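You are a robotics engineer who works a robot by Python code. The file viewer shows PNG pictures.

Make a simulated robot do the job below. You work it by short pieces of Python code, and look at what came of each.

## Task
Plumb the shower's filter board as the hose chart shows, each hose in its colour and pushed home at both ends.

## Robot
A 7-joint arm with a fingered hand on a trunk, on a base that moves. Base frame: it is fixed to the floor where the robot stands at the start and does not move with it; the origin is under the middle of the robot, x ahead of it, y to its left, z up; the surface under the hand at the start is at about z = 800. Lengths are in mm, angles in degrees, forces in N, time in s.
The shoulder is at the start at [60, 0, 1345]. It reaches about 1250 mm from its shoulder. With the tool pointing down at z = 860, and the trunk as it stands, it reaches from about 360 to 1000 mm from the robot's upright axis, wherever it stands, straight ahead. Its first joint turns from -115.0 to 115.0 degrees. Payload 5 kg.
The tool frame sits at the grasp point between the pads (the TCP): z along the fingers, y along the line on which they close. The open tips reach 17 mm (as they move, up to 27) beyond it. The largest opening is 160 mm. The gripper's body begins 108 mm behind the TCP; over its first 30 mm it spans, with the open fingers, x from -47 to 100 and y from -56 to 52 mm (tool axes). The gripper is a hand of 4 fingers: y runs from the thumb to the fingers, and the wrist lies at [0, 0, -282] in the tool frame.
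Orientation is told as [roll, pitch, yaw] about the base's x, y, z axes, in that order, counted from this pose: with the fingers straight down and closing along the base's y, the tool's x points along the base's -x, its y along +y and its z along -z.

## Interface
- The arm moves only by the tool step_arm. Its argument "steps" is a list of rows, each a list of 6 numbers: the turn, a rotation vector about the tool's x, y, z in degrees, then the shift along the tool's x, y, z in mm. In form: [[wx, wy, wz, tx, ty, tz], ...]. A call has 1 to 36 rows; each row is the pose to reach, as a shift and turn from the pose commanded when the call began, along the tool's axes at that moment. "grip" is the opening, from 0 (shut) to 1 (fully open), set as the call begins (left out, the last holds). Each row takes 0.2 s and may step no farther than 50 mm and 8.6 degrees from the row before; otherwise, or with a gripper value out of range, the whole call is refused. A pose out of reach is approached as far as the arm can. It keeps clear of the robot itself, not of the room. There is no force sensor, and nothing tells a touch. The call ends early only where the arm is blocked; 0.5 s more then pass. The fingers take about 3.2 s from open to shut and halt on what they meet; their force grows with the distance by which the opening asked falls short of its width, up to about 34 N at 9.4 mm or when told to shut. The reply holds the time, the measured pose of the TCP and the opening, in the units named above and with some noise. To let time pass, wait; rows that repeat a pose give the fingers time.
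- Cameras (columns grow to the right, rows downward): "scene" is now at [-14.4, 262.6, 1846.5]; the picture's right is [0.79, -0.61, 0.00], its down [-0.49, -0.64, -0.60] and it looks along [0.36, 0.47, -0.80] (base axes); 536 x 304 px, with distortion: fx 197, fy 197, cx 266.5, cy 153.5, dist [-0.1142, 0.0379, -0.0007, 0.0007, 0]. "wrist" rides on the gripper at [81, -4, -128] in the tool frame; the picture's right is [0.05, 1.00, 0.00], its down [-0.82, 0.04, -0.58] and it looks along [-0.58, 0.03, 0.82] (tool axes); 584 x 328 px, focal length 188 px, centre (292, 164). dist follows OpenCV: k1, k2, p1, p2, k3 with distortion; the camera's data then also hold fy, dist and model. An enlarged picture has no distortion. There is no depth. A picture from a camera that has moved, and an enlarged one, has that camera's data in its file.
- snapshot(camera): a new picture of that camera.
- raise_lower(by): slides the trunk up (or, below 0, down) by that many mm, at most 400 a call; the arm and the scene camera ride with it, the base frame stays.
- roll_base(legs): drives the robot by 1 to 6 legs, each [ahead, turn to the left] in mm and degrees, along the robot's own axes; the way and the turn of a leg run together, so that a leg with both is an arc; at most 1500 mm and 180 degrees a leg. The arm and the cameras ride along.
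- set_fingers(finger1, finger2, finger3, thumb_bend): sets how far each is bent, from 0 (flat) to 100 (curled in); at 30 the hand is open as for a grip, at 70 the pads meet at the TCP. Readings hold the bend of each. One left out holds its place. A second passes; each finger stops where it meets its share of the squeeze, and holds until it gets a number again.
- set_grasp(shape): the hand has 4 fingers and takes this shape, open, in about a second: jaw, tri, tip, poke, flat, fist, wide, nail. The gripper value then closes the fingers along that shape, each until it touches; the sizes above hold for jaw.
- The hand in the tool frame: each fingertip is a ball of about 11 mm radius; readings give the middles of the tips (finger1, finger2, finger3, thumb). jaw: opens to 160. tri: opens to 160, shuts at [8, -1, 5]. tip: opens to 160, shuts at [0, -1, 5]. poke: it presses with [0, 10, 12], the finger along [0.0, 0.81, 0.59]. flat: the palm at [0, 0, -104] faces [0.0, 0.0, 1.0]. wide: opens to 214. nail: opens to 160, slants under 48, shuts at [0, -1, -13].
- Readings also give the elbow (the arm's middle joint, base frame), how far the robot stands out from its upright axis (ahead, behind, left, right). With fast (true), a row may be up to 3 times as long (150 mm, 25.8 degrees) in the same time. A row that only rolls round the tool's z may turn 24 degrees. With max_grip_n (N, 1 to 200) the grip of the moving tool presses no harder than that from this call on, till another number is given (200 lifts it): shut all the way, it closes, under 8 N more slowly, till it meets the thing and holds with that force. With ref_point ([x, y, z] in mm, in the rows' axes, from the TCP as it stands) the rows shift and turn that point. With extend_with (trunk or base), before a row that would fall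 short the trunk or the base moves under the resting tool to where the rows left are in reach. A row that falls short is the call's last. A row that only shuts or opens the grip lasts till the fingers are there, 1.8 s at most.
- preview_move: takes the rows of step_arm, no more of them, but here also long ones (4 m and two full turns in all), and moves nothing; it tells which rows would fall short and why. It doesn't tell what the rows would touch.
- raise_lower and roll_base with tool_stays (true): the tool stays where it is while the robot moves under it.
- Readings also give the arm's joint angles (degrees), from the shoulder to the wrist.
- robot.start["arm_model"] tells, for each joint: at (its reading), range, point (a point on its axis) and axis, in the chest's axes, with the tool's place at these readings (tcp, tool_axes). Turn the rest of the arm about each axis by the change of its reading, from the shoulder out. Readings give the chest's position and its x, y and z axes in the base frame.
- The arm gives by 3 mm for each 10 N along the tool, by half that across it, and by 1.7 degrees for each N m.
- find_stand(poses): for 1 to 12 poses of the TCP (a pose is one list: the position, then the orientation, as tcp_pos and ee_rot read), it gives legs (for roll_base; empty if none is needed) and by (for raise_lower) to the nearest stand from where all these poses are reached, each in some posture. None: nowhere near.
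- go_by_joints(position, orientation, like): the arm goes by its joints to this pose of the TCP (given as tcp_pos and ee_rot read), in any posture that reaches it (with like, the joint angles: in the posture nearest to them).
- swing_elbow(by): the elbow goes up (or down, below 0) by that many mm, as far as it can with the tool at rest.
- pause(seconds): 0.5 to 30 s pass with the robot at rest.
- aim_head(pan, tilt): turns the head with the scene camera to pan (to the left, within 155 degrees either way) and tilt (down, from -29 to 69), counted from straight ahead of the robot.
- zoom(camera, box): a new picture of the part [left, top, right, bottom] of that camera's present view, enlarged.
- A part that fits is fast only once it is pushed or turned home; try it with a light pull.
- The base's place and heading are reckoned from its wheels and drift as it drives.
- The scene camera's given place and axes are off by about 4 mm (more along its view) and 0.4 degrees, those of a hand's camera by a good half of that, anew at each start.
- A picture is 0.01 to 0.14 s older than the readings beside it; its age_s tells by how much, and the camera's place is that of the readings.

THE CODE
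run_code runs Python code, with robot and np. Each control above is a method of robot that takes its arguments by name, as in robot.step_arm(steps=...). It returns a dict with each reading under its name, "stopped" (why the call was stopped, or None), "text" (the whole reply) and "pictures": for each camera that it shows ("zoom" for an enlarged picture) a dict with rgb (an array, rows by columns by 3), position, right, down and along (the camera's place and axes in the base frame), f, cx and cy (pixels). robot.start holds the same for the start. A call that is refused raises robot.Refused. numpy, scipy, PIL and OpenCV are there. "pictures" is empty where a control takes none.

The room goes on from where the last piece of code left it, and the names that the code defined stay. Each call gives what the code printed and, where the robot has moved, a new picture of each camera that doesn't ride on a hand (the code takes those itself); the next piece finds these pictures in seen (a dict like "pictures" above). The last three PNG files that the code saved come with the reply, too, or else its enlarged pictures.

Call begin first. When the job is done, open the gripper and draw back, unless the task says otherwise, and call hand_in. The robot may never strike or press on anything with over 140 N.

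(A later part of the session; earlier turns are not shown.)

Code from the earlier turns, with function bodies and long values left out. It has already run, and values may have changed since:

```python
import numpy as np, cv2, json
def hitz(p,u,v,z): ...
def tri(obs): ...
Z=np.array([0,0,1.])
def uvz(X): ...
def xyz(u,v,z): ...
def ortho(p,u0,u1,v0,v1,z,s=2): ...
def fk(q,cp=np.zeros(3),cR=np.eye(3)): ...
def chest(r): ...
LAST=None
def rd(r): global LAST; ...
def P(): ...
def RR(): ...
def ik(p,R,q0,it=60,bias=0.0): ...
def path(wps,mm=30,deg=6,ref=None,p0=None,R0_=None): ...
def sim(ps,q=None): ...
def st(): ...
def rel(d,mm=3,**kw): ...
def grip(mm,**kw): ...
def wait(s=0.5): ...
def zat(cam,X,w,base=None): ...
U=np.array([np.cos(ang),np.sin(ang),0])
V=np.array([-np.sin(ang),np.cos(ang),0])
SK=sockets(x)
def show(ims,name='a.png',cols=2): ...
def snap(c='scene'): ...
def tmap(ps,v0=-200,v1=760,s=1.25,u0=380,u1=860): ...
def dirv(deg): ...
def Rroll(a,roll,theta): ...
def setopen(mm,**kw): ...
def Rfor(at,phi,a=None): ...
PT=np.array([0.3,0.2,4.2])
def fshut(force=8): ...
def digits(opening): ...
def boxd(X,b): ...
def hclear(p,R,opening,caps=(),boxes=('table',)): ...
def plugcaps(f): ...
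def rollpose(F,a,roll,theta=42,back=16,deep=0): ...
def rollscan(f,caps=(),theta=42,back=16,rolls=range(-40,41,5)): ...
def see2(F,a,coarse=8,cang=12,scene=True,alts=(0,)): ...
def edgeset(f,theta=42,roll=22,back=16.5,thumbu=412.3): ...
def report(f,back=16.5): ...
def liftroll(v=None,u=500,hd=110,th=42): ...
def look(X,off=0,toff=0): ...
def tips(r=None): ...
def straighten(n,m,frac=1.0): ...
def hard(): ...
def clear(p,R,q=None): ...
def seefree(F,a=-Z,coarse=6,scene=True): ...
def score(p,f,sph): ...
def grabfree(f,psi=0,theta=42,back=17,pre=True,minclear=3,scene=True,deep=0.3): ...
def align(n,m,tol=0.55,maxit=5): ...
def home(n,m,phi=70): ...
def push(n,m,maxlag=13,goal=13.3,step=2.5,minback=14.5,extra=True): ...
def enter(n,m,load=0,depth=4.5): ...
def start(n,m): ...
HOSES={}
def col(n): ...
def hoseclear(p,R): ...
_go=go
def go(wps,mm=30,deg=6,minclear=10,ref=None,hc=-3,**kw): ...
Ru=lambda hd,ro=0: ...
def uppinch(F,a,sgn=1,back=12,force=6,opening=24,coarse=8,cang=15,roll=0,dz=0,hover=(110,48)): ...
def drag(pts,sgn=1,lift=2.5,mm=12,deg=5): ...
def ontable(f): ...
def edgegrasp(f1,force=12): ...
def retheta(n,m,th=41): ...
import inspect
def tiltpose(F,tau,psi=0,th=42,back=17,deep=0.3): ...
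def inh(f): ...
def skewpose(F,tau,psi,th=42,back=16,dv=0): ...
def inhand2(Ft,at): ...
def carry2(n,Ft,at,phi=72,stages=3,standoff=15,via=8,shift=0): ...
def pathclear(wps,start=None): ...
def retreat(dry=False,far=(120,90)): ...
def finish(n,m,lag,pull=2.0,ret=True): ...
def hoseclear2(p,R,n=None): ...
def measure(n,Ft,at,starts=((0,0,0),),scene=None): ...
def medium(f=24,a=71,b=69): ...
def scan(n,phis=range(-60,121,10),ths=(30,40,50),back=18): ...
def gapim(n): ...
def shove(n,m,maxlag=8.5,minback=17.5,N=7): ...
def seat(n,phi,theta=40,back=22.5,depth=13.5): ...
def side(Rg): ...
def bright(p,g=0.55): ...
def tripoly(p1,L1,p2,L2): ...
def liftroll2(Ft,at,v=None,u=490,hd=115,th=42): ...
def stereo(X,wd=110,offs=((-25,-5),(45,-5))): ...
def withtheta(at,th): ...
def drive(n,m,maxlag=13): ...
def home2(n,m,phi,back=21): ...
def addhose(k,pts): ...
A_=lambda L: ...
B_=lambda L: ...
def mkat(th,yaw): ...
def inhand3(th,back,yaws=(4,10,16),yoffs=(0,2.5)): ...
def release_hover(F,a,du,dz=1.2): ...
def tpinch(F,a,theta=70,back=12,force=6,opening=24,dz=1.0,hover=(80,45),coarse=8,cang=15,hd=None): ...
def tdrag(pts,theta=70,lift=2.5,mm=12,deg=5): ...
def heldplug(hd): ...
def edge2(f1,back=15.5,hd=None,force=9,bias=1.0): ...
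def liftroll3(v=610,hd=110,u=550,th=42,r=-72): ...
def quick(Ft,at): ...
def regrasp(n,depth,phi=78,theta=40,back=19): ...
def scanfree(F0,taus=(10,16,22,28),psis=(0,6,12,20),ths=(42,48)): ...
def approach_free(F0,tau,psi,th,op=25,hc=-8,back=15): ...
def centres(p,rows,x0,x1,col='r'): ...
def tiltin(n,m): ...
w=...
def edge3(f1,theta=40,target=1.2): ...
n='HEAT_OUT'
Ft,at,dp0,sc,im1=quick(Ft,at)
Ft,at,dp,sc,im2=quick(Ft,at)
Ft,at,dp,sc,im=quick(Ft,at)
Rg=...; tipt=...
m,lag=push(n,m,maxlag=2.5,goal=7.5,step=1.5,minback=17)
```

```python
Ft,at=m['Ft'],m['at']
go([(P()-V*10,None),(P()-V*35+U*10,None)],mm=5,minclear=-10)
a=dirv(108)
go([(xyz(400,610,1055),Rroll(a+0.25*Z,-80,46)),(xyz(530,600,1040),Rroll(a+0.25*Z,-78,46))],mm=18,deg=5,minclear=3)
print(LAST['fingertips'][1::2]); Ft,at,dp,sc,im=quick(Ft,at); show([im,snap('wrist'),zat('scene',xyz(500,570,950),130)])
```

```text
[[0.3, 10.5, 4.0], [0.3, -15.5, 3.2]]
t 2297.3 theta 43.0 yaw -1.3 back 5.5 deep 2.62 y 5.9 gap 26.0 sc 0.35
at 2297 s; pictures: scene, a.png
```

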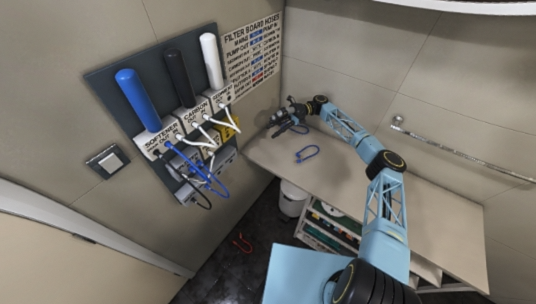

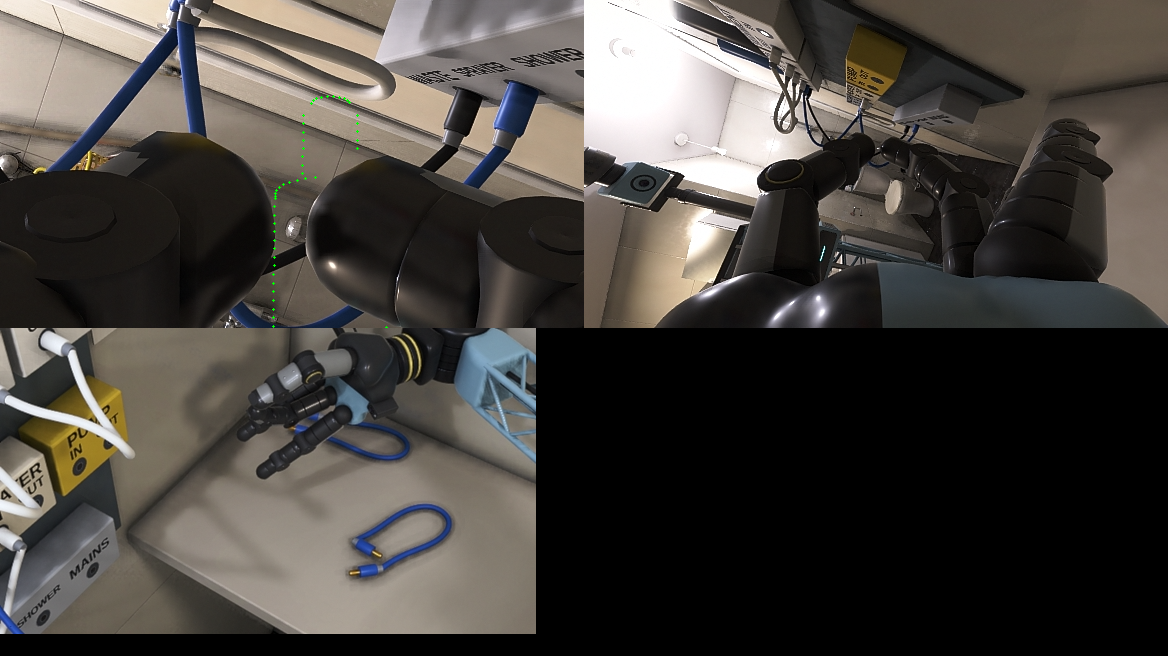

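```python
setopen(24,max_grip_n=8)
s=snap('scene'); X=hitz(s,243,243,5); print(uvz(X),X)
look(X); s=snap('scene'); z1=zat('scene',X,50); z2=zat('scene',X,130)
print({k:v for k,v in LAST.items() if k not in('pictures','text')})
print(robot.start.get('text','')[:1500])
def fmap(ps,u0,u1,v0,v1,s=1.5,z=6):
    im=np.ascontiguousarray(ortho(ps,u0,u1,v0,v1,z,s)); im=(255*(im/255.)**0.6).astype(np.uint8)
    for v in range(int(np.ceil(v0/100))*100,int(v1),100):
        x_=int((v1-v)*s); cv2.putText(im,str(v),(x_-15,15),0,0.45,(255,255,0),1)
        for u in range(int(np.ceil(u0/100))*100,int(u1),100): cv2.drawMarker(im,(x_,int((u1-u)*s)),(0,220,0),cv2.MARKER_CROSS,6,1)
    for u in range(int(np.ceil(u0/100))*100,int(u1),100): cv2.putText(im,str(u),(2,int((u1-u)*s)+5),0,0.45,(255,255,0),1)
    return im
show([z1,z2,fmap(z2,-50,650,200,780,1.0)])
```

```text
[158.8  611.37   5.  ] [ 13.49 631.51   5.  ]
{'stopped': None, 'clock': 2299.3, 'tcp_pos': [374.4, 707.1, 1041.6], 'ee_rot': [-91.3, 18.5, -104.4], 'opening': 24.9, 'shape': 'tip', 'bend': [1.0, 64.0, 1.0, 64.0], 'fingertips': [[30.0, 125.0, -15.9], [-0.3, 22.9, 6.2], [-29.6, 125.6, -15.2], [0.1, -24.3, 4.2]], 'joint angles': [23.1, 103.3, 95.6, 64.0, -13.2, 88.3, 70.5], 'elbow': [507.5, 195.8, 1054.9], 'trunk travel left (down, up)': [-517.0, 473.0], 'robot x, y, heading': [-1.3, 0.7, 37.2], 'stands out': [958.0, 310.0, 419.0, 350.0], 'chest position': [0.3, -0.1, 1163.3], 'chest axes': [[0.7952, 0.6063, -0.0001], [-0.6063, 0.7952, -0.0001], [0.0001, 0.0001, 1.0]], 'head pan, tilt': [32.5, 68.8]}
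clock: 0.0
tcp_pos: [473.8, 429.3, 1440.5]
ee_rot: [-0.1, -0.1, 0.0]
opening: 160.2
shape: jaw
bend: [30.0, 30.0, 30.0, 30.0]
fingertips: [[29.6, 89.6, 6.9], [0.0, 90.3, 6.6], [-29.3, 90.4, 7.1], [0.2, -92.0, 3.2]]
joint angles: [-12.7, 14.6, 40.3, 96.4, -9.9, 72.6, -35.0]
elbow: [205.5, 62.6, 1818.6]
trunk travel left (down, up): [-700.0, 290.0]
robot x, y, heading: [0.8, 1.4, 0.1]
stands out: [534.0, 310.0, 531.0, 350.0]
chest position: [0.7, 0.2, 1345.4]
chest axes: [[1.0, 0.0, 0.0], [0.0, 1.0, -0.0002], [0.0, 0.0002, 1.0]]
head pan, tilt: [52.3, 53.4]
at 2299 s; pictures: scene, a.png
```

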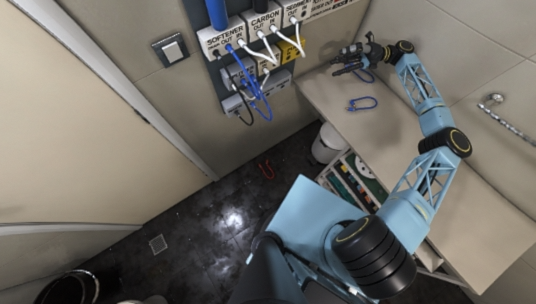

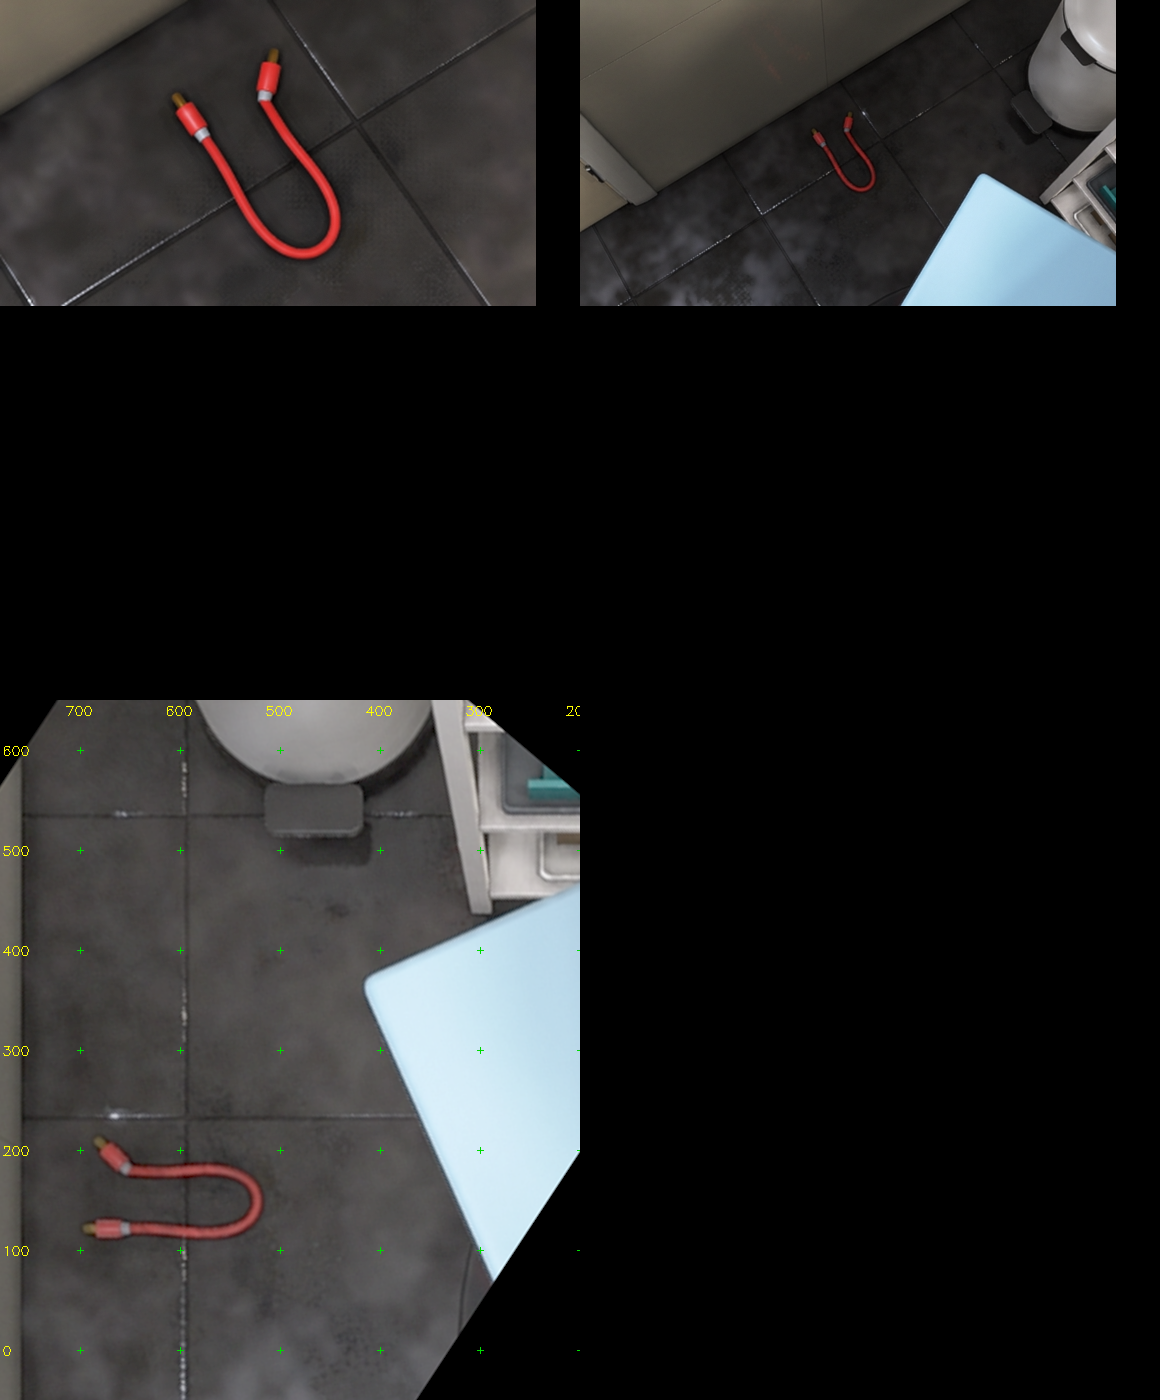

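```python
Rg=Rroll(dirv(-100),0,90)
wps=[(xyz(560,500,1050),Rroll(dirv(130),-10,80)),(xyz(620,440,980),Rroll(dirv(200),0,90)),(xyz(710,412,880),Rg)]
go(wps,mm=30,deg=7,minclear=5)
rd(robot.set_grasp(shape='nail')); print(LAST['fingertips']); grip(20/160,max_grip_n=5) ; print(LAST['opening'],LAST['fingertips']); st()
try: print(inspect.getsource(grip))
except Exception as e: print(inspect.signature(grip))
w=snap('wrist'); show([w,tmap(w,v0=330,v1=500,s=2.5,u0=620,u1=780)])
```

```text
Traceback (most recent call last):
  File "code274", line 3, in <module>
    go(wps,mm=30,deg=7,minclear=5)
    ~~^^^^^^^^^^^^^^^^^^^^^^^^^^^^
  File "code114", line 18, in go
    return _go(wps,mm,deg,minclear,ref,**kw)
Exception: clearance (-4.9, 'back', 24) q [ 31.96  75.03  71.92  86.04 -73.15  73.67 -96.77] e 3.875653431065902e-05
at 2299 s; pictures: none, as the robot has not moved
```

```python
wps=[(xyz(500,520,1030),Rroll(dirv(115),0,85)),(xyz(580,450,980),Rroll(dirv(190),0,90)),(xyz(640,420,900),Rg),(xyz(708,412,880),Rg)]
print(sim(path(wps,30,7,None)))
go(wps,mm=30,deg=7,minclear=3)
rd(robot.set_grasp(shape='nail')); print(LAST['fingertips']); grip(20/160,max_grip_n=5) ; print(LAST['opening'],LAST['fingertips']); st()
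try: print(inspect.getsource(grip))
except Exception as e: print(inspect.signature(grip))
w=snap('wrist'); show([w,tmap(w,v0=330,v1=500,s=2.5,u0=620,u1=780)])
```

```text
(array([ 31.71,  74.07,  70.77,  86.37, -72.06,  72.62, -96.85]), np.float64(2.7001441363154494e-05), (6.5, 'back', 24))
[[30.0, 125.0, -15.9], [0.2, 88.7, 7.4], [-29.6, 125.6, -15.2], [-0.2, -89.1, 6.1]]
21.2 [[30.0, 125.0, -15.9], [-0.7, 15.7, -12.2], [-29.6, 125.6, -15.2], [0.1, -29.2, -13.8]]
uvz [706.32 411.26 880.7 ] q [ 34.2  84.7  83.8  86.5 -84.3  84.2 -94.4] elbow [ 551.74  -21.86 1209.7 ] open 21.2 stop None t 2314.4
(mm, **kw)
at 2315 s; pictures: scene, a.png
```

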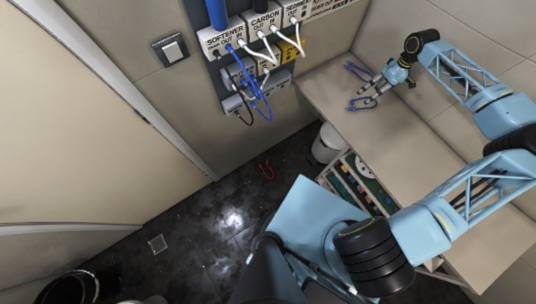

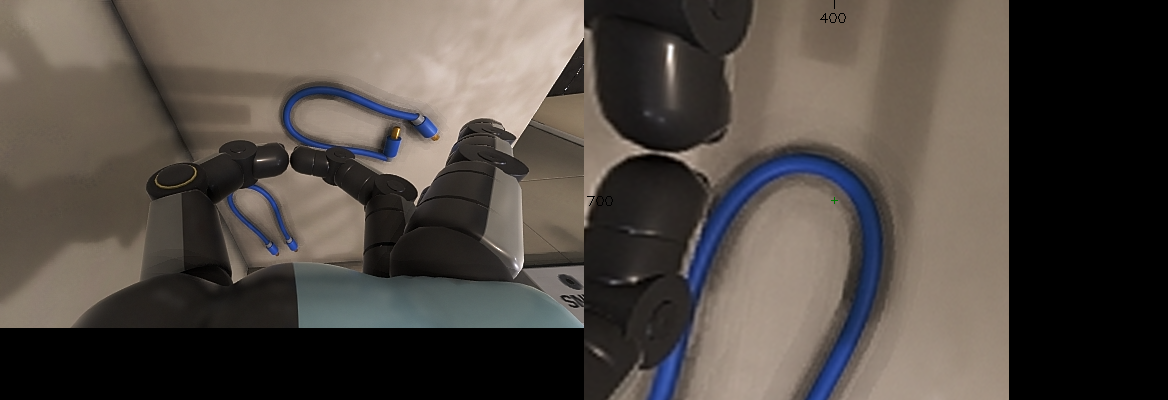

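```python
grip(20,max_grip_n=5); wait(1.5); print(LAST['opening'],LAST['fingertips'])
w=snap('wrist'); show([w,zat('wrist',P()+RR()@np.array([0,0,-8]),150,w)])
```

```text
18.3 [[30.0, 125.0, -15.9], [0.8, 21.1, -11.1], [-29.6, 125.6, -15.2], [0.0, -23.0, -14.0]]
at 2318 s; pictures: scene, a.png
```

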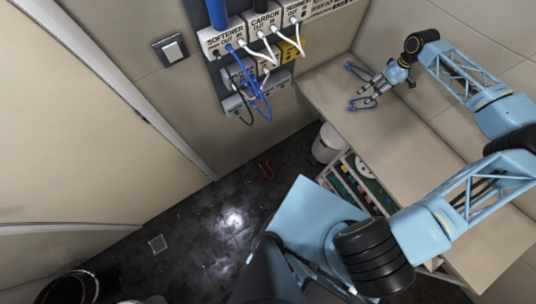

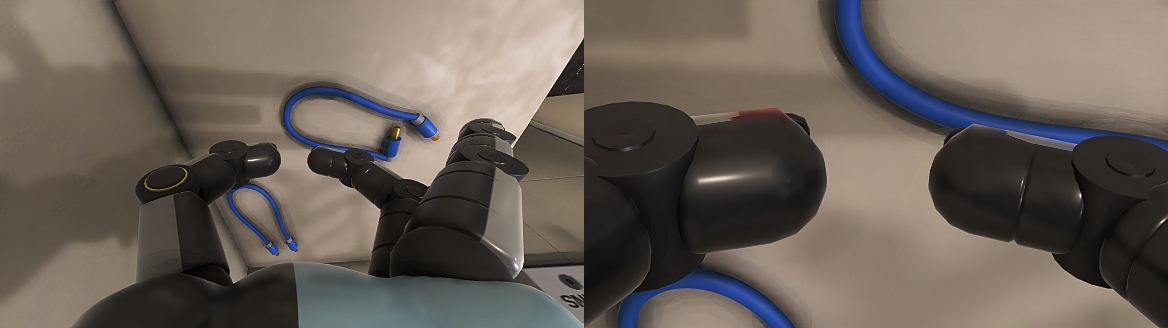

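```python
Rg=Rroll(dirv(168),0,90)
go([(xyz(665,457,850),Rg)],mm=20,deg=7,minclear=3); w=snap('wrist'); show([w,tmap(w,v0=400,v1=520,s=4,u0=610,u1=730)])
```

```text
at 2322 s; pictures: scene, a.png
```

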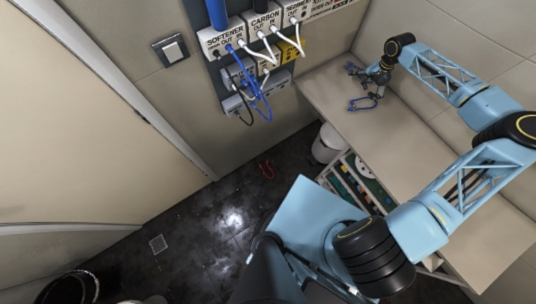

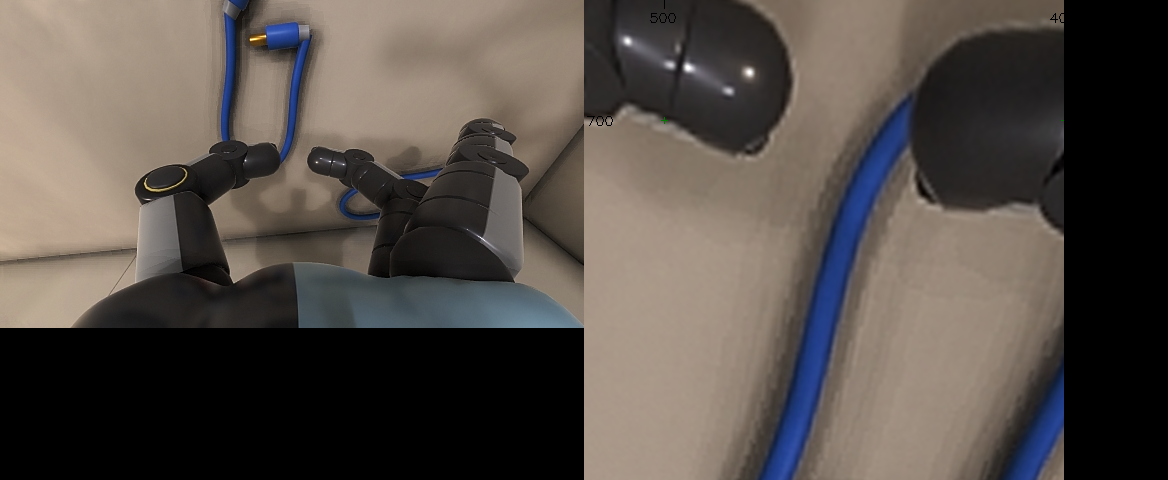

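```python
def touchdown(zmin,step=1.5,thr=1.1):
    z0=P()[2]; cmd=0
    while z0-cmd>zmin:
        rel(-Z*step,mm=1); cmd+=step; lag=cmd-(z0-P()[2]); T=np.array(LAST['fingertips']); print('z %.1f lag %.1f'%(P()[2],lag),T[1].tolist(),T[3].tolist())
        if lag>thr: break
    return lag
c=xyz(662,459.3,807)-Rg@np.array([0,-1,0])
go([(c+Z*15,Rg),(c,Rg)],mm=5,minclear=-30)
lag=touchdown(794); i0=zat('wrist',P()+RR()@np.array([0,0,-4]),130,snap('wrist'))
grip(0,max_grip_n=5); wait(1); print(LAST['opening'],LAST['fingertips']); i1=zat('wrist',P()+RR()@np.array([0,0,-4]),130,snap('wrist'))
rel(Z*30,mm=8); print(LAST['opening'],LAST['fingertips']); w=snap('wrist'); i2=zat('wrist',P()+RR()@np.array([0,0,-4]),130,w); show([i0,i1,i2,w])
```

```text
z 804.9 lag -0.5 [0.8, 21.1, -11.1] [0.0, -23.0, -14.0]
z 804.1 lag 0.2 [0.8, 21.1, -11.1] [0.0, -23.0, -14.0]
z 803.1 lag 0.7 [0.8, 21.1, -11.1] [0.0, -23.0, -14.0]
z 799.4 lag -1.5 [0.8, 21.1, -11.1] [0.0, -23.0, -14.0]
z 799.1 lag -0.3 [0.8, 21.1, -11.1] [0.0, -23.0, -14.0]
z 798.6 lag 0.7 [0.2, 19.7, -11.0] [0.0, -23.0, -14.0]
z 799.8 lag 3.4 [0.2, 19.7, -11.0] [0.0, -23.0, -14.0]
2.5 [[30.0, 118.2, -8.6], [0.1, 10.9, -10.5], [-29.7, 117.0, -8.7], [0.4, -15.4, -13.8]]
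1.9 [[30.1, 100.4, 1.6], [0.1, 10.9, -10.5], [-30.8, 99.5, 1.6], [0.4, -15.4, -13.8]]
at 2334 s; pictures: scene, a.png
```

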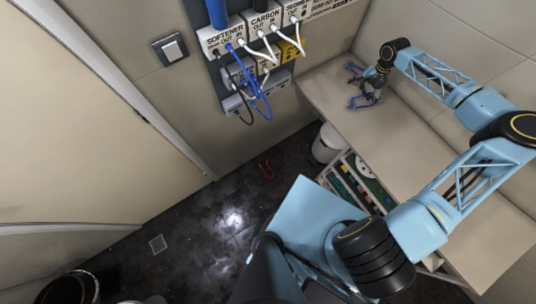

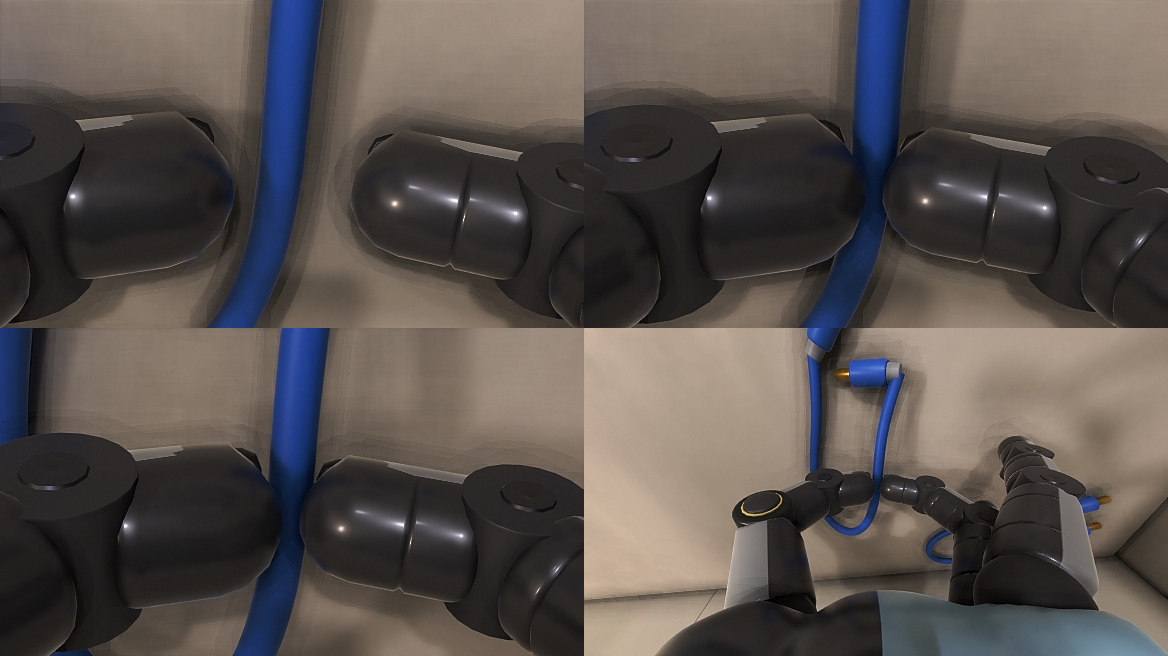

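```python
rd(robot.set_fingers(finger1=0,finger3=0))
go([(xyz(650,440,920),Rg),(xyz(630,400,1015),Rg)],mm=8,minclear=3); print(LAST['fingertips'][1::2]); i0=zat('wrist',P()+RR()@np.array([0,0,-4]),130,snap('wrist'))
Rg=Rroll(dirv(215),0,90); go([(xyz(600,300,1015),Rg)],mm=10,deg=4); wait(8); print(LAST['fingertips'][1::2]); w=snap('wrist'); i1=zat('wrist',P()+RR()@np.array([0,0,-4]),130,w)
look(xyz(600,300,850),-30); show([i0,i1,w,zat('scene',xyz(600,300,900),110)])
```

```text
[[0.1, 10.9, -10.5], [0.4, -15.4, -13.8]]
[[0.1, 10.9, -10.5], [0.4, -15.4, -13.8]]
at 2358 s; pictures: scene, a.png
```

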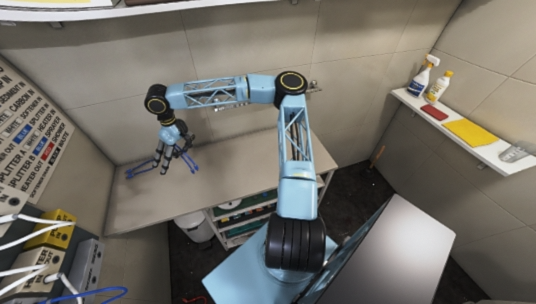

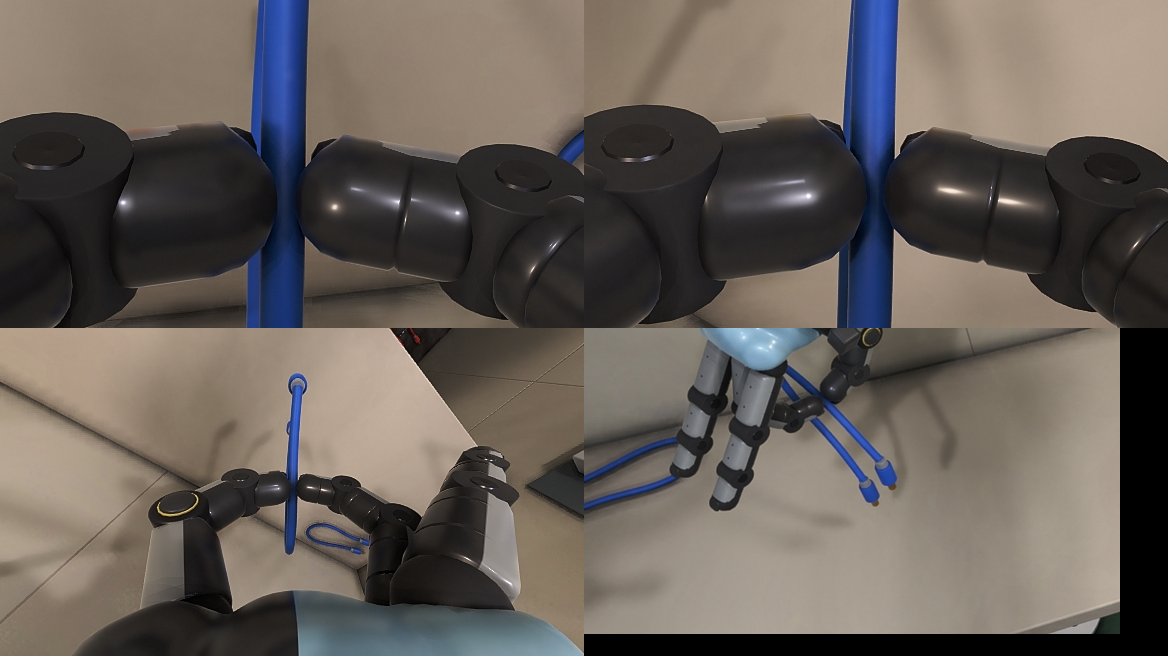

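```python
Rg=Rroll(dirv(128),0,90)
go([(xyz(640,250,1000),Rg)],mm=12,deg=5,minclear=3); wait(0.5)
go([(xyz(640,250,925),Rg),(xyz(625,220,870),Rg),(xyz(612,195,822),Rg)],mm=7,minclear=0); i0=snap('wrist')
grip(30,max_grip_n=8); wait(0.7); rel(Z*60,mm=10); w=snap('wrist'); go([(xyz(520,400,1050),Rg)],mm=25,deg=5)
s2=zat('scene',xyz(600,250,800),120); show([i0,w,tmap(s2,v0=50,v1=450)])
```

```text
at 2376 s; pictures: scene, a.png
```

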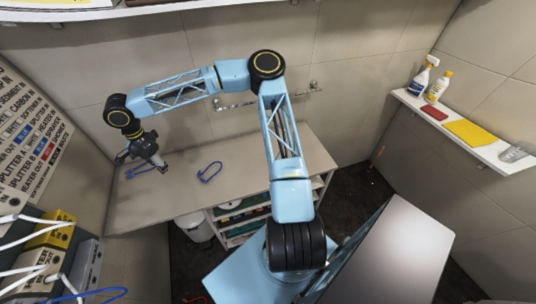

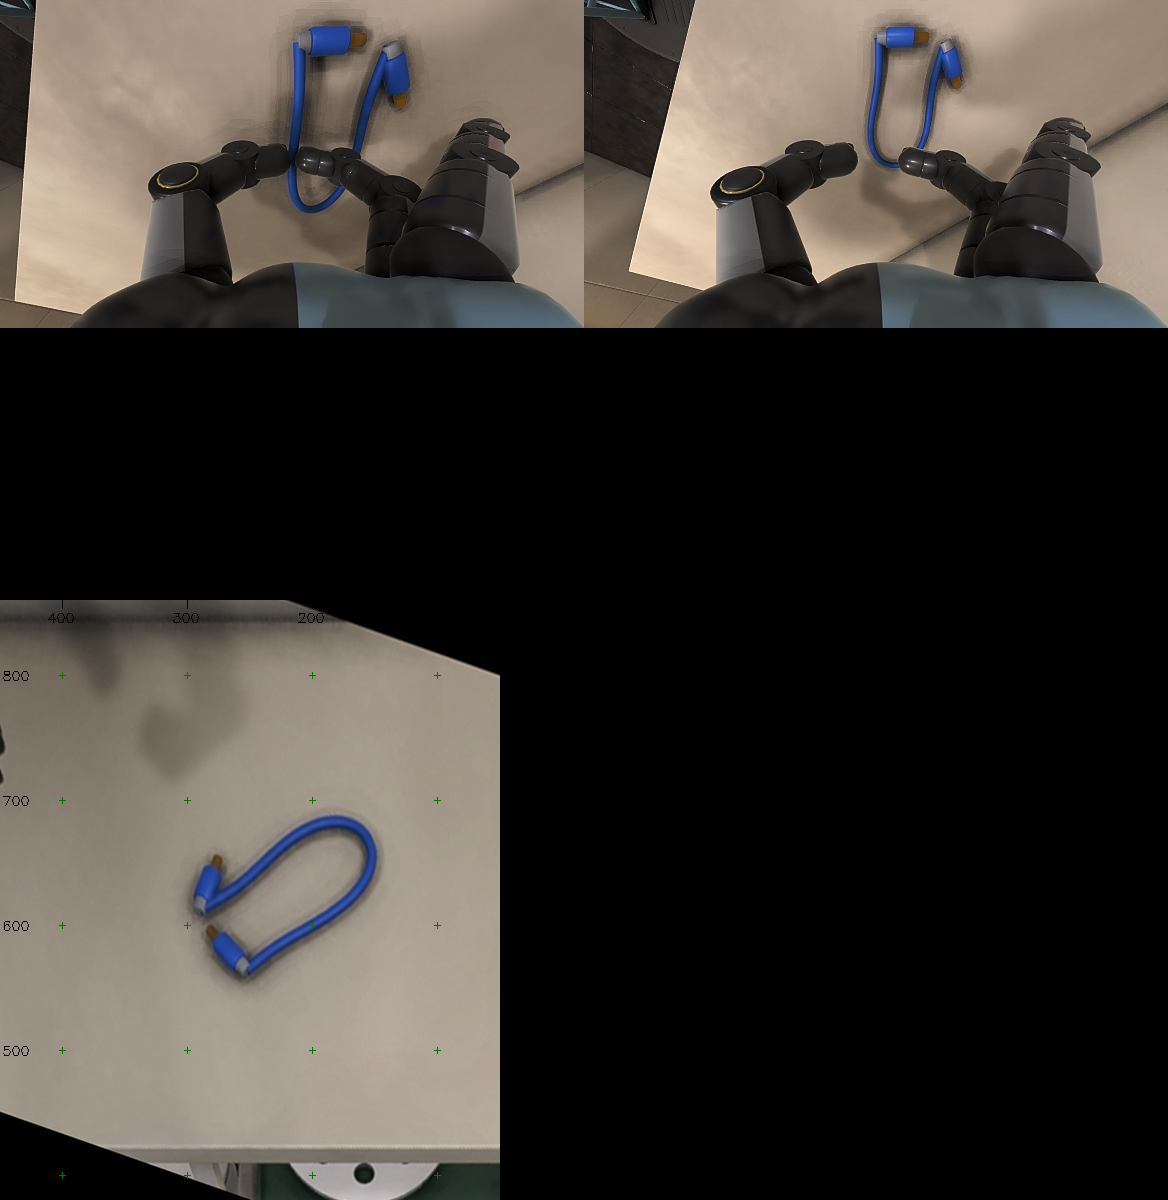

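```python
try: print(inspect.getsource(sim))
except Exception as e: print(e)
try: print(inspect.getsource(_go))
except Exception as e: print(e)
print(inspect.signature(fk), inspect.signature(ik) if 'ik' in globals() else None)
Rg=Rroll(dirv(90),0,90)
go([(xyz(330,400,1050),Rroll(dirv(100),0,90)),(xyz(190,410,1000),Rg)],mm=25,deg=5,minclear=10); st()
pts=fk(np.array(LAST['joint angles']),*chest(LAST))[2]; print(np.round(uvz(np.array(pts))))
look(xyz(150,500,300)); show([snap('scene'),snap('wrist')])
```

```text
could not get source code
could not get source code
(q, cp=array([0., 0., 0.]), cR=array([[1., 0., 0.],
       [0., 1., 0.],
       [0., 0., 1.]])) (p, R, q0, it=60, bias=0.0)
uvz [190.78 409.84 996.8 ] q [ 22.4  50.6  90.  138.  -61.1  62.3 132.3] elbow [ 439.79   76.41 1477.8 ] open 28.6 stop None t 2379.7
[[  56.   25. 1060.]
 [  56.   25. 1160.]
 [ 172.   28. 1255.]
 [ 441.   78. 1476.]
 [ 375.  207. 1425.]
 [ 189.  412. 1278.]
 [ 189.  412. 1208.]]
at 2382 s; pictures: scene, a.png
```

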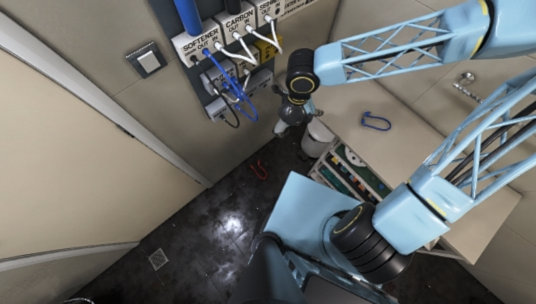

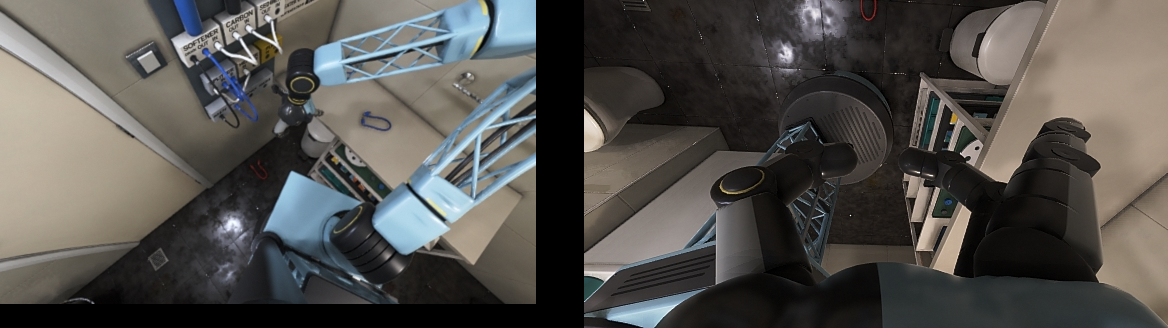

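```python
def armpts():
    return uvz(np.array(fk(np.array(LAST['joint angles']),*chest(LAST))[2]))
OB={'table':(426,900,-470,900,745,799),'hoses':(20,335,520,900,860,1260),'wall':(-2000,900,757,900,0,2500),'trolley':(425,900,-470,320,0,760),'bin':(480,900,330,620,0,480),'row3':(0,410,699,900,845,1500)}
def armclear(pts=None):
    A=armpts() if pts is None else pts; S=[]
    for f_ in np.linspace(0,1,6): S.append(np.r_[A[1]+(A[3]-A[1])*f_,95-10*f_]); S.append(np.r_[A[3]+(A[5]-A[3])*f_,85-30*f_])
    S=np.array(S); return {k:round(float((boxd(S[:,:3],b)-S[:,3]).min())) for k,b in OB.items()}
print(armclear())
rd(robot.swing_elbow(by=200)); st(); print(armclear())
rd(robot.raise_lower(by=-200)); st(); print(LAST['chest position'],armclear())
```

```text
{'table': 422, 'hoses': 54, 'wall': 290, 'trolley': 449, 'bin': 762, 'row3': 232}
uvz [189.27 409.07 996.5 ] q [-12.7  12.1  37.  138.  -13.5  33.3  84.6] elbow [ 152.83  129.23 1642.9 ] open 28.6 stop None t 2385.6
{'table': 424, 'hoses': 55, 'wall': 290, 'trolley': 451, 'bin': 764, 'row3': 232}
uvz [188.95 410.79 798.3 ] q [-14.2  12.   35.4 137.9 -13.1  33.2  84.1] elbow [ 147.53  128.12 1444.7 ] open 28.6 stop None t 2388.6
[-0.9, -0.3, 963.0] {'table': 312, 'hoses': 53, 'wall': 290, 'trolley': 328, 'bin': 613, 'row3': 232}
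at 2389 s; pictures: scene
```

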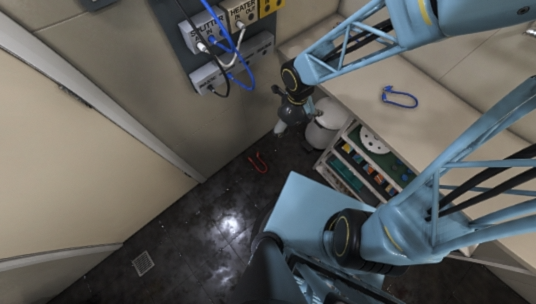

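```python
s1=snap('scene'); rd(robot.aim_head(pan=-35,tilt=68)); s2=snap('scene'); show([s1,s2]); print(uvz(s1['position']),uvz(s2['position']),LAST['stands out'])
```

```text
[-101.49  200.76 1445.94] [ -84.24  149.22 1446.59] [483.0, 310.0, 403.0, 350.0]
at 2390 s; pictures: scene, a.png
```

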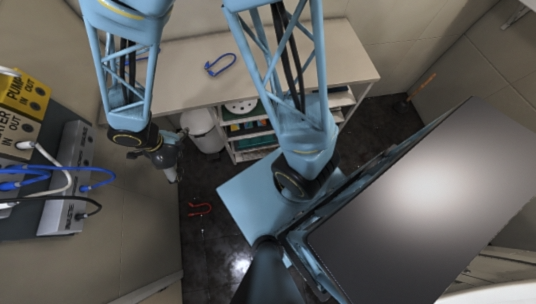

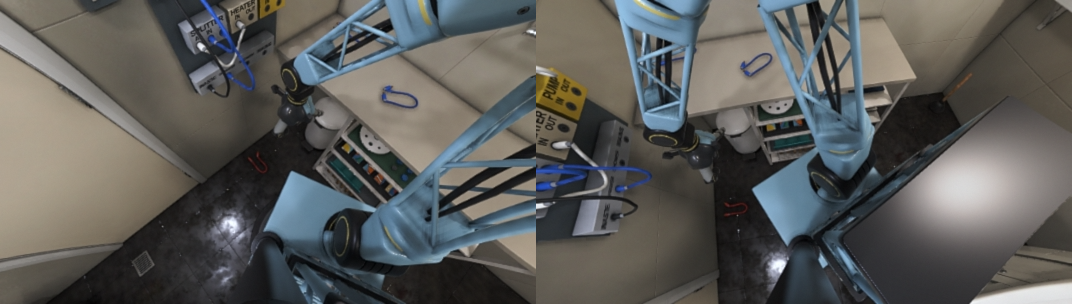

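```python
X,e=tri([(s1,291,171),(s2,216,189)]); cp,cR=chest(LAST); loc=cR.T@(X-cp); print(uvz(X),e,loc,'mirror',uvz(cp+cR@(loc*[1,-1,1])))
for z in (500,600,700): print(z,uvz(hitz(s1,291,171,z)),uvz(hitz(s2,216,189,z)))
q=np.array(LAST['joint angles'])
for cz in (760,700,650):
    c2=cp.copy(); c2[2]=cz
    import inspect as _i
    qq=q.copy()
    for p in [xyz(190,410,798-(963-cz)),xyz(190,430,450),xyz(185,480,300),xyz(181,555,150),xyz(181,555,0)]:
        r=ik(cR.T@(p-c2),cR.T@Rg,qq); qq=r[0]; A=uvz(np.array(fk(qq,c2,cR)[2])); print(cz,uvz(p),np.round(qq),round(float(r[1]),2),np.round(A[3]),armclear(A))
```

```text
[ 62.54 280.49 855.72] [0.26396839290996266, 0.2639683929101022] [ 172.06  230.55 -107.22] mirror [ 249.98 -140.8   855.83]
500 [161.81 328.69 500.  ] [150.49 359.36 500.  ]
600 [133.98 315.17 600.  ] [125.69 337.16 600.  ]
700 [106.14 301.64 700.  ] [100.9  314.96 700.  ]
760 [190. 410. 595.] [  3. 137.  10.  39. -63.   8. 113.] 0.0 [343. 140. 368.] {'table': 202, 'hoses': 411, 'wall': 498, 'trolley': -25, 'bin': 101, 'row3': 579}
760 [190. 430. 450.] [ 20. 153.  46.  15. -95.  15.  93.] 0.5 [252.  68. 302.] {'table': 247, 'hoses': 411, 'wall': 574, 'trolley': 6, 'bin': 175, 'row3': 585}
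760 [185. 480. 300.] [ 12. 155.  43.   9. -80.  10.  89.] 0.92 [226.  92. 294.] {'table': 254, 'hoses': 411, 'wall': 560, 'trolley': 20, 'bin': 170, 'row3': 585}
760 [181. 555. 150.] [  6. 153.  22.  14. -85.   6. 119.] 1.45 [229.  97. 297.] {'table': 253, 'hoses': 411, 'wall': 545, 'trolley': 40, 'bin': 171, 'row3': 585}
760 [181. 555.   0.] [ -4. 153.   4.  12. -87.   2. 149.] 1.9 [216. 112. 294.] {'table': 256, 'hoses': 411, 'wall': 526, 'trolley': 52, 'bin': 166, 'row3': 585}
700 [190. 410. 535.] [  3. 137.  10.  39. -63.   8. 113.] 0.0 [343. 140. 308.] {'table': 235, 'hoses': 426, 'wall': 502, 'trolley': -20, 'bin': 110, 'row3': 595}
700 [190. 430. 450.] [  9. 154.  66.  12. -95.  19.  83.] 0.23 [238. 114. 243.] {'table': 269, 'hoses': 426, 'wall': 516, 'trolley': 23, 'bin': 143, 'row3': 595}
700 [185. 480. 300.] [ 16. 155.  49.   7. -85.  13.  83.] 0.84 [233.  82. 236.] {'table': 270, 'hoses': 426, 'wall': 585, 'trolley': 18, 'bin': 197, 'row3': 595}
700 [181. 555. 150.] [  9. 153.  27.  14. -85.   8. 113.] 1.27 [235.  93. 238.] {'table': 270, 'hoses': 426, 'wall': 554, 'trolley': 44, 'bin': 188, 'row3': 595}
700 [181. 555.   0.] [  5. 153.  18.  12. -85.   5. 125.] 1.73 [227.  98. 236.] {'table': 271, 'hoses': 426, 'wall': 551, 'trolley': 46, 'bin': 187, 'row3': 595}
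650 [190. 410. 485.] [  3. 137.  10.  39. -63.   8. 113.] 0.0 [343. 140. 258.] {'table': 266, 'hoses': 444, 'wall': 508, 'trolley': -17, 'bin': 113, 'row3': 608}
650 [190. 430. 450.] [  12.  154.   66.   16. -100.   24.   87.] 0.04 [248. 105. 195.] {'table': 289, 'hoses': 444, 'wall': 521, 'trolley': 36, 'bin': 153, 'row3': 608}
650 [185. 480. 300.] [ 13. 155.  52.   9. -86.  15.  84.] 0.62 [231.  93. 186.] {'table': 289, 'hoses': 444, 'wall': 566, 'trolley': 48, 'bin': 192, 'row3': 608}
650 [181. 555. 150.] [  1. 153.  35.  14. -85.   8. 112.] 1.06 [226. 122. 190.] {'table': 289, 'hoses': 444, 'wall': 513, 'trolley': 72, 'bin': 174, 'row3': 608}
650 [181. 555.   0.] [  1. 155.  29.  10. -79.   6. 112.] 1.54 [208. 113. 182.] {'table': 289, 'hoses': 444, 'wall': 532, 'trolley': 84, 'bin': 194, 'row3': 608}
at 2390 s; pictures: none, as the robot has not moved
```

```python
for cz in (760,650):
    c2=cp.copy(); c2[2]=cz; qq=q.copy()
    for p in [xyz(190,410,798-(963-cz)),xyz(190,430,450),xyz(185,480,300),xyz(181,555,150),xyz(181,555,0)]:
        r=ik(p+cp-c2,Rg,qq); qq=r[0]; A=uvz(np.array(fk(qq,c2,cR)[2])); print(cz,uvz(p),np.round(qq),round(float(r[1]),2),np.round(A[3]),armclear(A))
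```

```text
760 [190. 410. 595.] [-14.  12.  35. 138. -13.  33.  83.] 0.0 [ 147.  128. 1241.] {'table': 194, 'hoses': 55, 'wall': 292, 'trolley': 222, 'bin': 436, 'row3': 234}
760 [190. 430. 450.] [-31.  31.  18. 138. -37.  16. 107.] 0.0 [ 210.  272. 1166.] {'table': 172, 'hoses': 67, 'wall': 272, 'trolley': 190, 'bin': 329, 'row3': 237}
760 [185. 480. 300.] [-48.  51.   3. 127. -45.   3. 118.] 0.0 [ 183.  419. 1041.] {'table': 175, 'hoses': 4, 'wall': 222, 'trolley': 209, 'bin': 257, 'row3': 183}
760 [181. 555. 150.] [-50.  70.   2. 108. -44.   3. 119.] 0.0 [183. 490. 890.] {'table': 165, 'hoses': -55, 'wall': 147, 'trolley': 211, 'bin': 241, 'row3': 122}
760 [181. 555.   0.] [-52.  87.   0.  93. -44.   0. 121.] 0.0 [172. 511. 742.] {'table': 169, 'hoses': 33, 'wall': 147, 'trolley': 205, 'bin': 235, 'row3': 130}
650 [190. 410. 485.] [-14.  12.  35. 138. -13.  33.  83.] 0.0 [ 147.  128. 1131.] {'table': 181, 'hoses': 89, 'wall': 292, 'trolley': 197, 'bin': 353, 'row3': 244}
650 [190. 430. 450.] [-18.  18.  32. 137. -20.  29.  91.] 0.0 [ 179.  168. 1113.] {'table': 177, 'hoses': 90, 'wall': 272, 'trolley': 188, 'bin': 329, 'row3': 237}
650 [185. 480. 300.] [-36.  38.  16. 131. -39.  15. 110.] 0.0 [ 214.  325. 1017.] {'table': 155, 'hoses': 61, 'wall': 222, 'trolley': 174, 'bin': 257, 'row3': 228}
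650 [181. 555. 150.] [-46.  58.   8. 115. -43.  10. 117.] 0.0 [204. 443. 880.] {'table': 148, 'hoses': -8, 'wall': 147, 'trolley': 178, 'bin': 236, 'row3': 161}
650 [181. 555.   0.] [-51.  75.   1. 104. -45.   2. 121.] 0.0 [178. 501. 741.] {'table': 163, 'hoses': 35, 'wall': 147, 'trolley': 198, 'bin': 233, 'row3': 139}
at 2390 s; pictures: none, as the robot has not moved
```

```python
def armhose():
    A=np.array(fk(np.array(LAST['joint angles']),*chest(LAST))[2]); best=999
    for f_ in np.linspace(0,1,8):
        for X,r in ((A[1]+(A[3]-A[1])*f_,95-10*f_),(A[3]+(A[5]-A[3])*f_,85-30*f_)):
            for Hs in HOSES.values():
                for a_,b_ in zip(Hs[:-1],Hs[1:]):
                    t=np.clip((X-a_)@(b_-a_)/((b_-a_)@(b_-a_)),0,1); best=min(best,np.linalg.norm(X-a_-t*(b_-a_))-r-4)
    return round(best)
def report_arm():
    c=armclear(); c.pop('hoses'); h=armhose(); print(np.round(uvz(P())),'elbow',np.round(armpts()[3]),'hose',h,c,LAST['stopped']); return min(min(c.values()),h)
rd(robot.raise_lower(by=-300)); report_arm(); print(LAST['chest position'])
for p in [(190,420,420),(190,430,340),(188,440,270),(186,450,200),(185,465,140),(183,500,100),(181,545,70)]:
    go([(xyz(*p),Rg)],mm=20,minclear=20)
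    if report_arm()<35: break
st()
```

```text
[190. 410. 497.] elbow [ 150.  130. 1144.] hose 154 {'table': 182, 'wall': 290, 'trolley': 199, 'bin': 362, 'row3': 240} None
[0.3, -0.1, 663.5]
[189. 421. 418.] elbow [ 192.  205. 1110.] hose 164 {'table': 176, 'wall': 281, 'trolley': 183, 'bin': 311, 'row3': 258} None
[190. 428. 342.] elbow [ 235.  271. 1059.] hose 159 {'table': 150, 'wall': 275, 'trolley': 157, 'bin': 268, 'row3': 270} None
[189. 442. 270.] elbow [284. 325. 989.] hose 159 {'table': 108, 'wall': 262, 'trolley': 121, 'bin': 245, 'row3': 257} None
[186. 450. 199.] elbow [325. 361. 914.] hose 175 {'table': 53, 'wall': 253, 'trolley': 77, 'bin': 220, 'row3': 242} None
Traceback (most recent call last):
  File "code286", line 13, in <module>
    go([(xyz(*p),Rg)],mm=20,minclear=20)
    ~~^^^^^^^^^^^^^^^^^^^^^^^^^^^^^^^^^^
  File "code114", line 18, in go
    return _go(wps,mm,deg,minclear,ref,**kw)
Exception: clearance (-21.7, 'table', 25) q [ -20.88   65.51   29.97  125.24 -104.31   27.99  164.42] e 0.0002077931766835342
at 2401 s; pictures: scene
```

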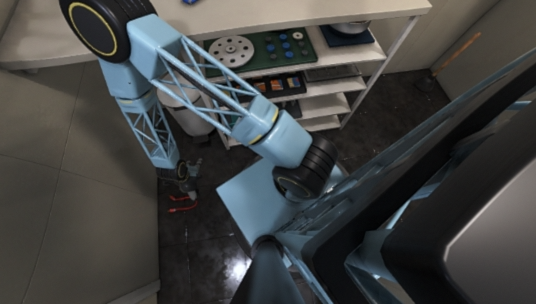

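```python
rd(robot.swing_elbow(by=25)); report_arm(); st()
```

```text
[186. 450. 199.] elbow [325. 361. 914.] hose 176 {'table': 53, 'wall': 253, 'trolley': 77, 'bin': 220, 'row3': 242} None
uvz [185.76 449.78 199.1 ] q [-24.9  55.2  25.7 130.7 -98.   21.1 162.7] elbow [326.57 357.92 916.  ] open 28.6 stop None t 2401.3
at 2401 s; pictures: scene
```

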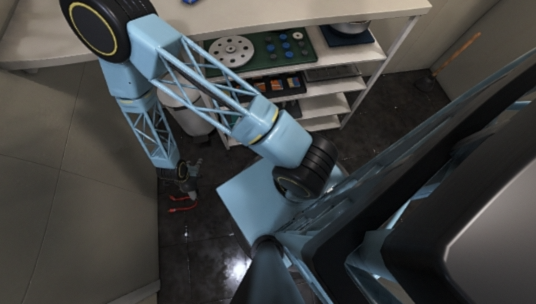

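```python
print(LAST['text'][:400])
r=robot.swing_elbow(by=100); rd(r); print(r['text'][:300]); report_arm()
q=np.array(LAST['joint angles']); cp,cR=chest(LAST)
for p in [(186,450,199),(183,500,100),(181,550,50)]:
  for q0 in ([-45,55,5,128,-40,5,110],[-35,55,15,128,-70,12,130]):
    r=ik(xyz(*p),Rg,np.array(q0,float)); A=uvz(np.array(fk(r[0],cp,cR)[2])); print(p,np.round(r[0]),round(float(r[1]),3),np.round(A[3]),armclear(A))
```

```text
clock: 2401.3
tcp_pos: [77.0, 480.5, 199.1]
ee_rot: [-0.1, 0.0, -76.7]
opening: 28.6
shape: nail
bend: [2.0, 67.0, 1.0, 52.0]
fingertips: [[30.5, 123.3, -12.7], [-0.5, 26.4, -12.1], [-30.1, 123.8, -13.3], [-0.3, -27.6, -13.8]]
joint angles: [-24.9, 55.2, 25.7, 130.7, -98.0, 21.1, 162.7]
elbow: [235.2, 423.6, 916.0]
out of reach, approached as far as the arm can: row 1
trunk travel left (down, up):
clock: 2401.8
tcp_pos: [77.0, 480.5, 199.1]
ee_rot: [-0.1, 0.0, -76.7]
opening: 28.6
shape: nail
bend: [2.0, 67.0, 1.0, 52.0]
fingertips: [[30.5, 123.3, -12.7], [-0.5, 26.4, -12.1], [-30.1, 123.8, -13.3], [-0.3, -27.6, -13.8]]
joint angles: [-24.9, 55.2, 25.7, 130.7, -98.0, 21.1, 162.8]
elbow: [235.
[186. 450. 199.] elbow [325. 361. 914.] hose 176 {'table': 53, 'wall': 253, 'trolley': 77, 'bin': 220, 'row3': 242} None
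(186, 450, 199) [-50.  51.  -1. 130. -39.  -2. 113.] 0.0 [168. 421. 942.] {'table': 178, 'hoses': 14, 'wall': 251, 'trolley': 201, 'bin': 239, 'row3': 193}
(186, 450, 199) [-55.  51.  -6. 130. -73.  -5. 148.] 0.001 [142. 429. 941.] {'table': 193, 'hoses': 6, 'wall': 243, 'trolley': 217, 'bin': 239, 'row3': 185}
(183, 500, 100) [-53.  64.  -2. 118. -39.  -2. 114.] 0.0 [164. 476. 844.] {'table': 179, 'hoses': -38, 'wall': 196, 'trolley': 207, 'bin': 240, 'row3': 138}
(183, 500, 100) [-58.  64.  -8. 118. -73.  -7. 152.] 0.0 [123. 485. 841.] {'table': 212, 'hoses': -45, 'wall': 187, 'trolley': 240, 'bin': 242, 'row3': 129}
(181, 550, 50) [-51.  70.   2. 108. -38.   2. 114.] 0.0 [178. 491. 791.] {'table': 163, 'hoses': -10, 'wall': 152, 'trolley': 195, 'bin': 235, 'row3': 130}
(181, 550, 50) [-47.  70.   6. 108. -73.   6. 146.] 0.0 [207. 483. 789.] {'table': 134, 'hoses': -5, 'wall': 152, 'trolley': 172, 'bin': 224, 'row3': 138}
at 2402 s; pictures: scene
```

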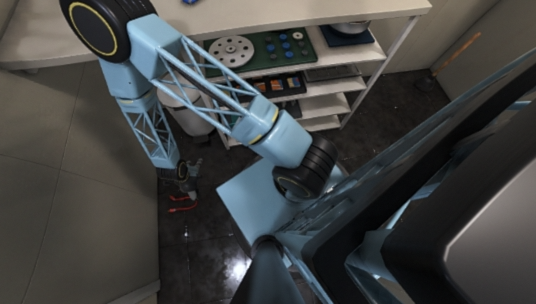

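```python
Rg=Rroll(dirv(270),0,90)
for p,hd in [((140,460,200),150),((110,470,195),210),((105,475,190),270),((108,490,140),270),((112,520,100),270),((116,555,70),270)]:
    go([(xyz(*p),Rroll(dirv(hd),0,90))],mm=15,deg=6,minclear=20)
    if report_arm()<35: break
st(); w=snap('wrist'); show([w,fmap(w,50,260,470,720,2.0,z=4)])
```

```text
[138. 461. 199.] elbow [312. 381. 903.] hose 155 {'table': 69, 'wall': 243, 'trolley': 98, 'bin': 254, 'row3': 225} None
[110. 469. 197.] elbow [320. 387. 881.] hose 162 {'table': 49, 'wall': 233, 'trolley': 89, 'bin': 259, 'row3': 220} None
[105. 476. 188.] elbow [323. 394. 873.] hose 163 {'table': 42, 'wall': 225, 'trolley': 84, 'bin': 257, 'row3': 214} None
Traceback (most recent call last):
  File "code289", line 3, in <module>
    go([(xyz(*p),Rroll(dirv(hd),0,90))],mm=15,deg=6,minclear=20)
    ~~^^^^^^^^^^^^^^^^^^^^^^^^^^^^^^^^^^^^^^^^^^^^^^^^^^^^^^^^^^
  File "code114", line 18, in go
    return _go(wps,mm,deg,minclear,ref,**kw)
Exception: clearance (18.8, 'table', 25) q [ -28.71   67.17   32.43  124.17 -103.19   30.51   -8.25] e 2.403979075583872e-05
at 2410 s; pictures: scene
```

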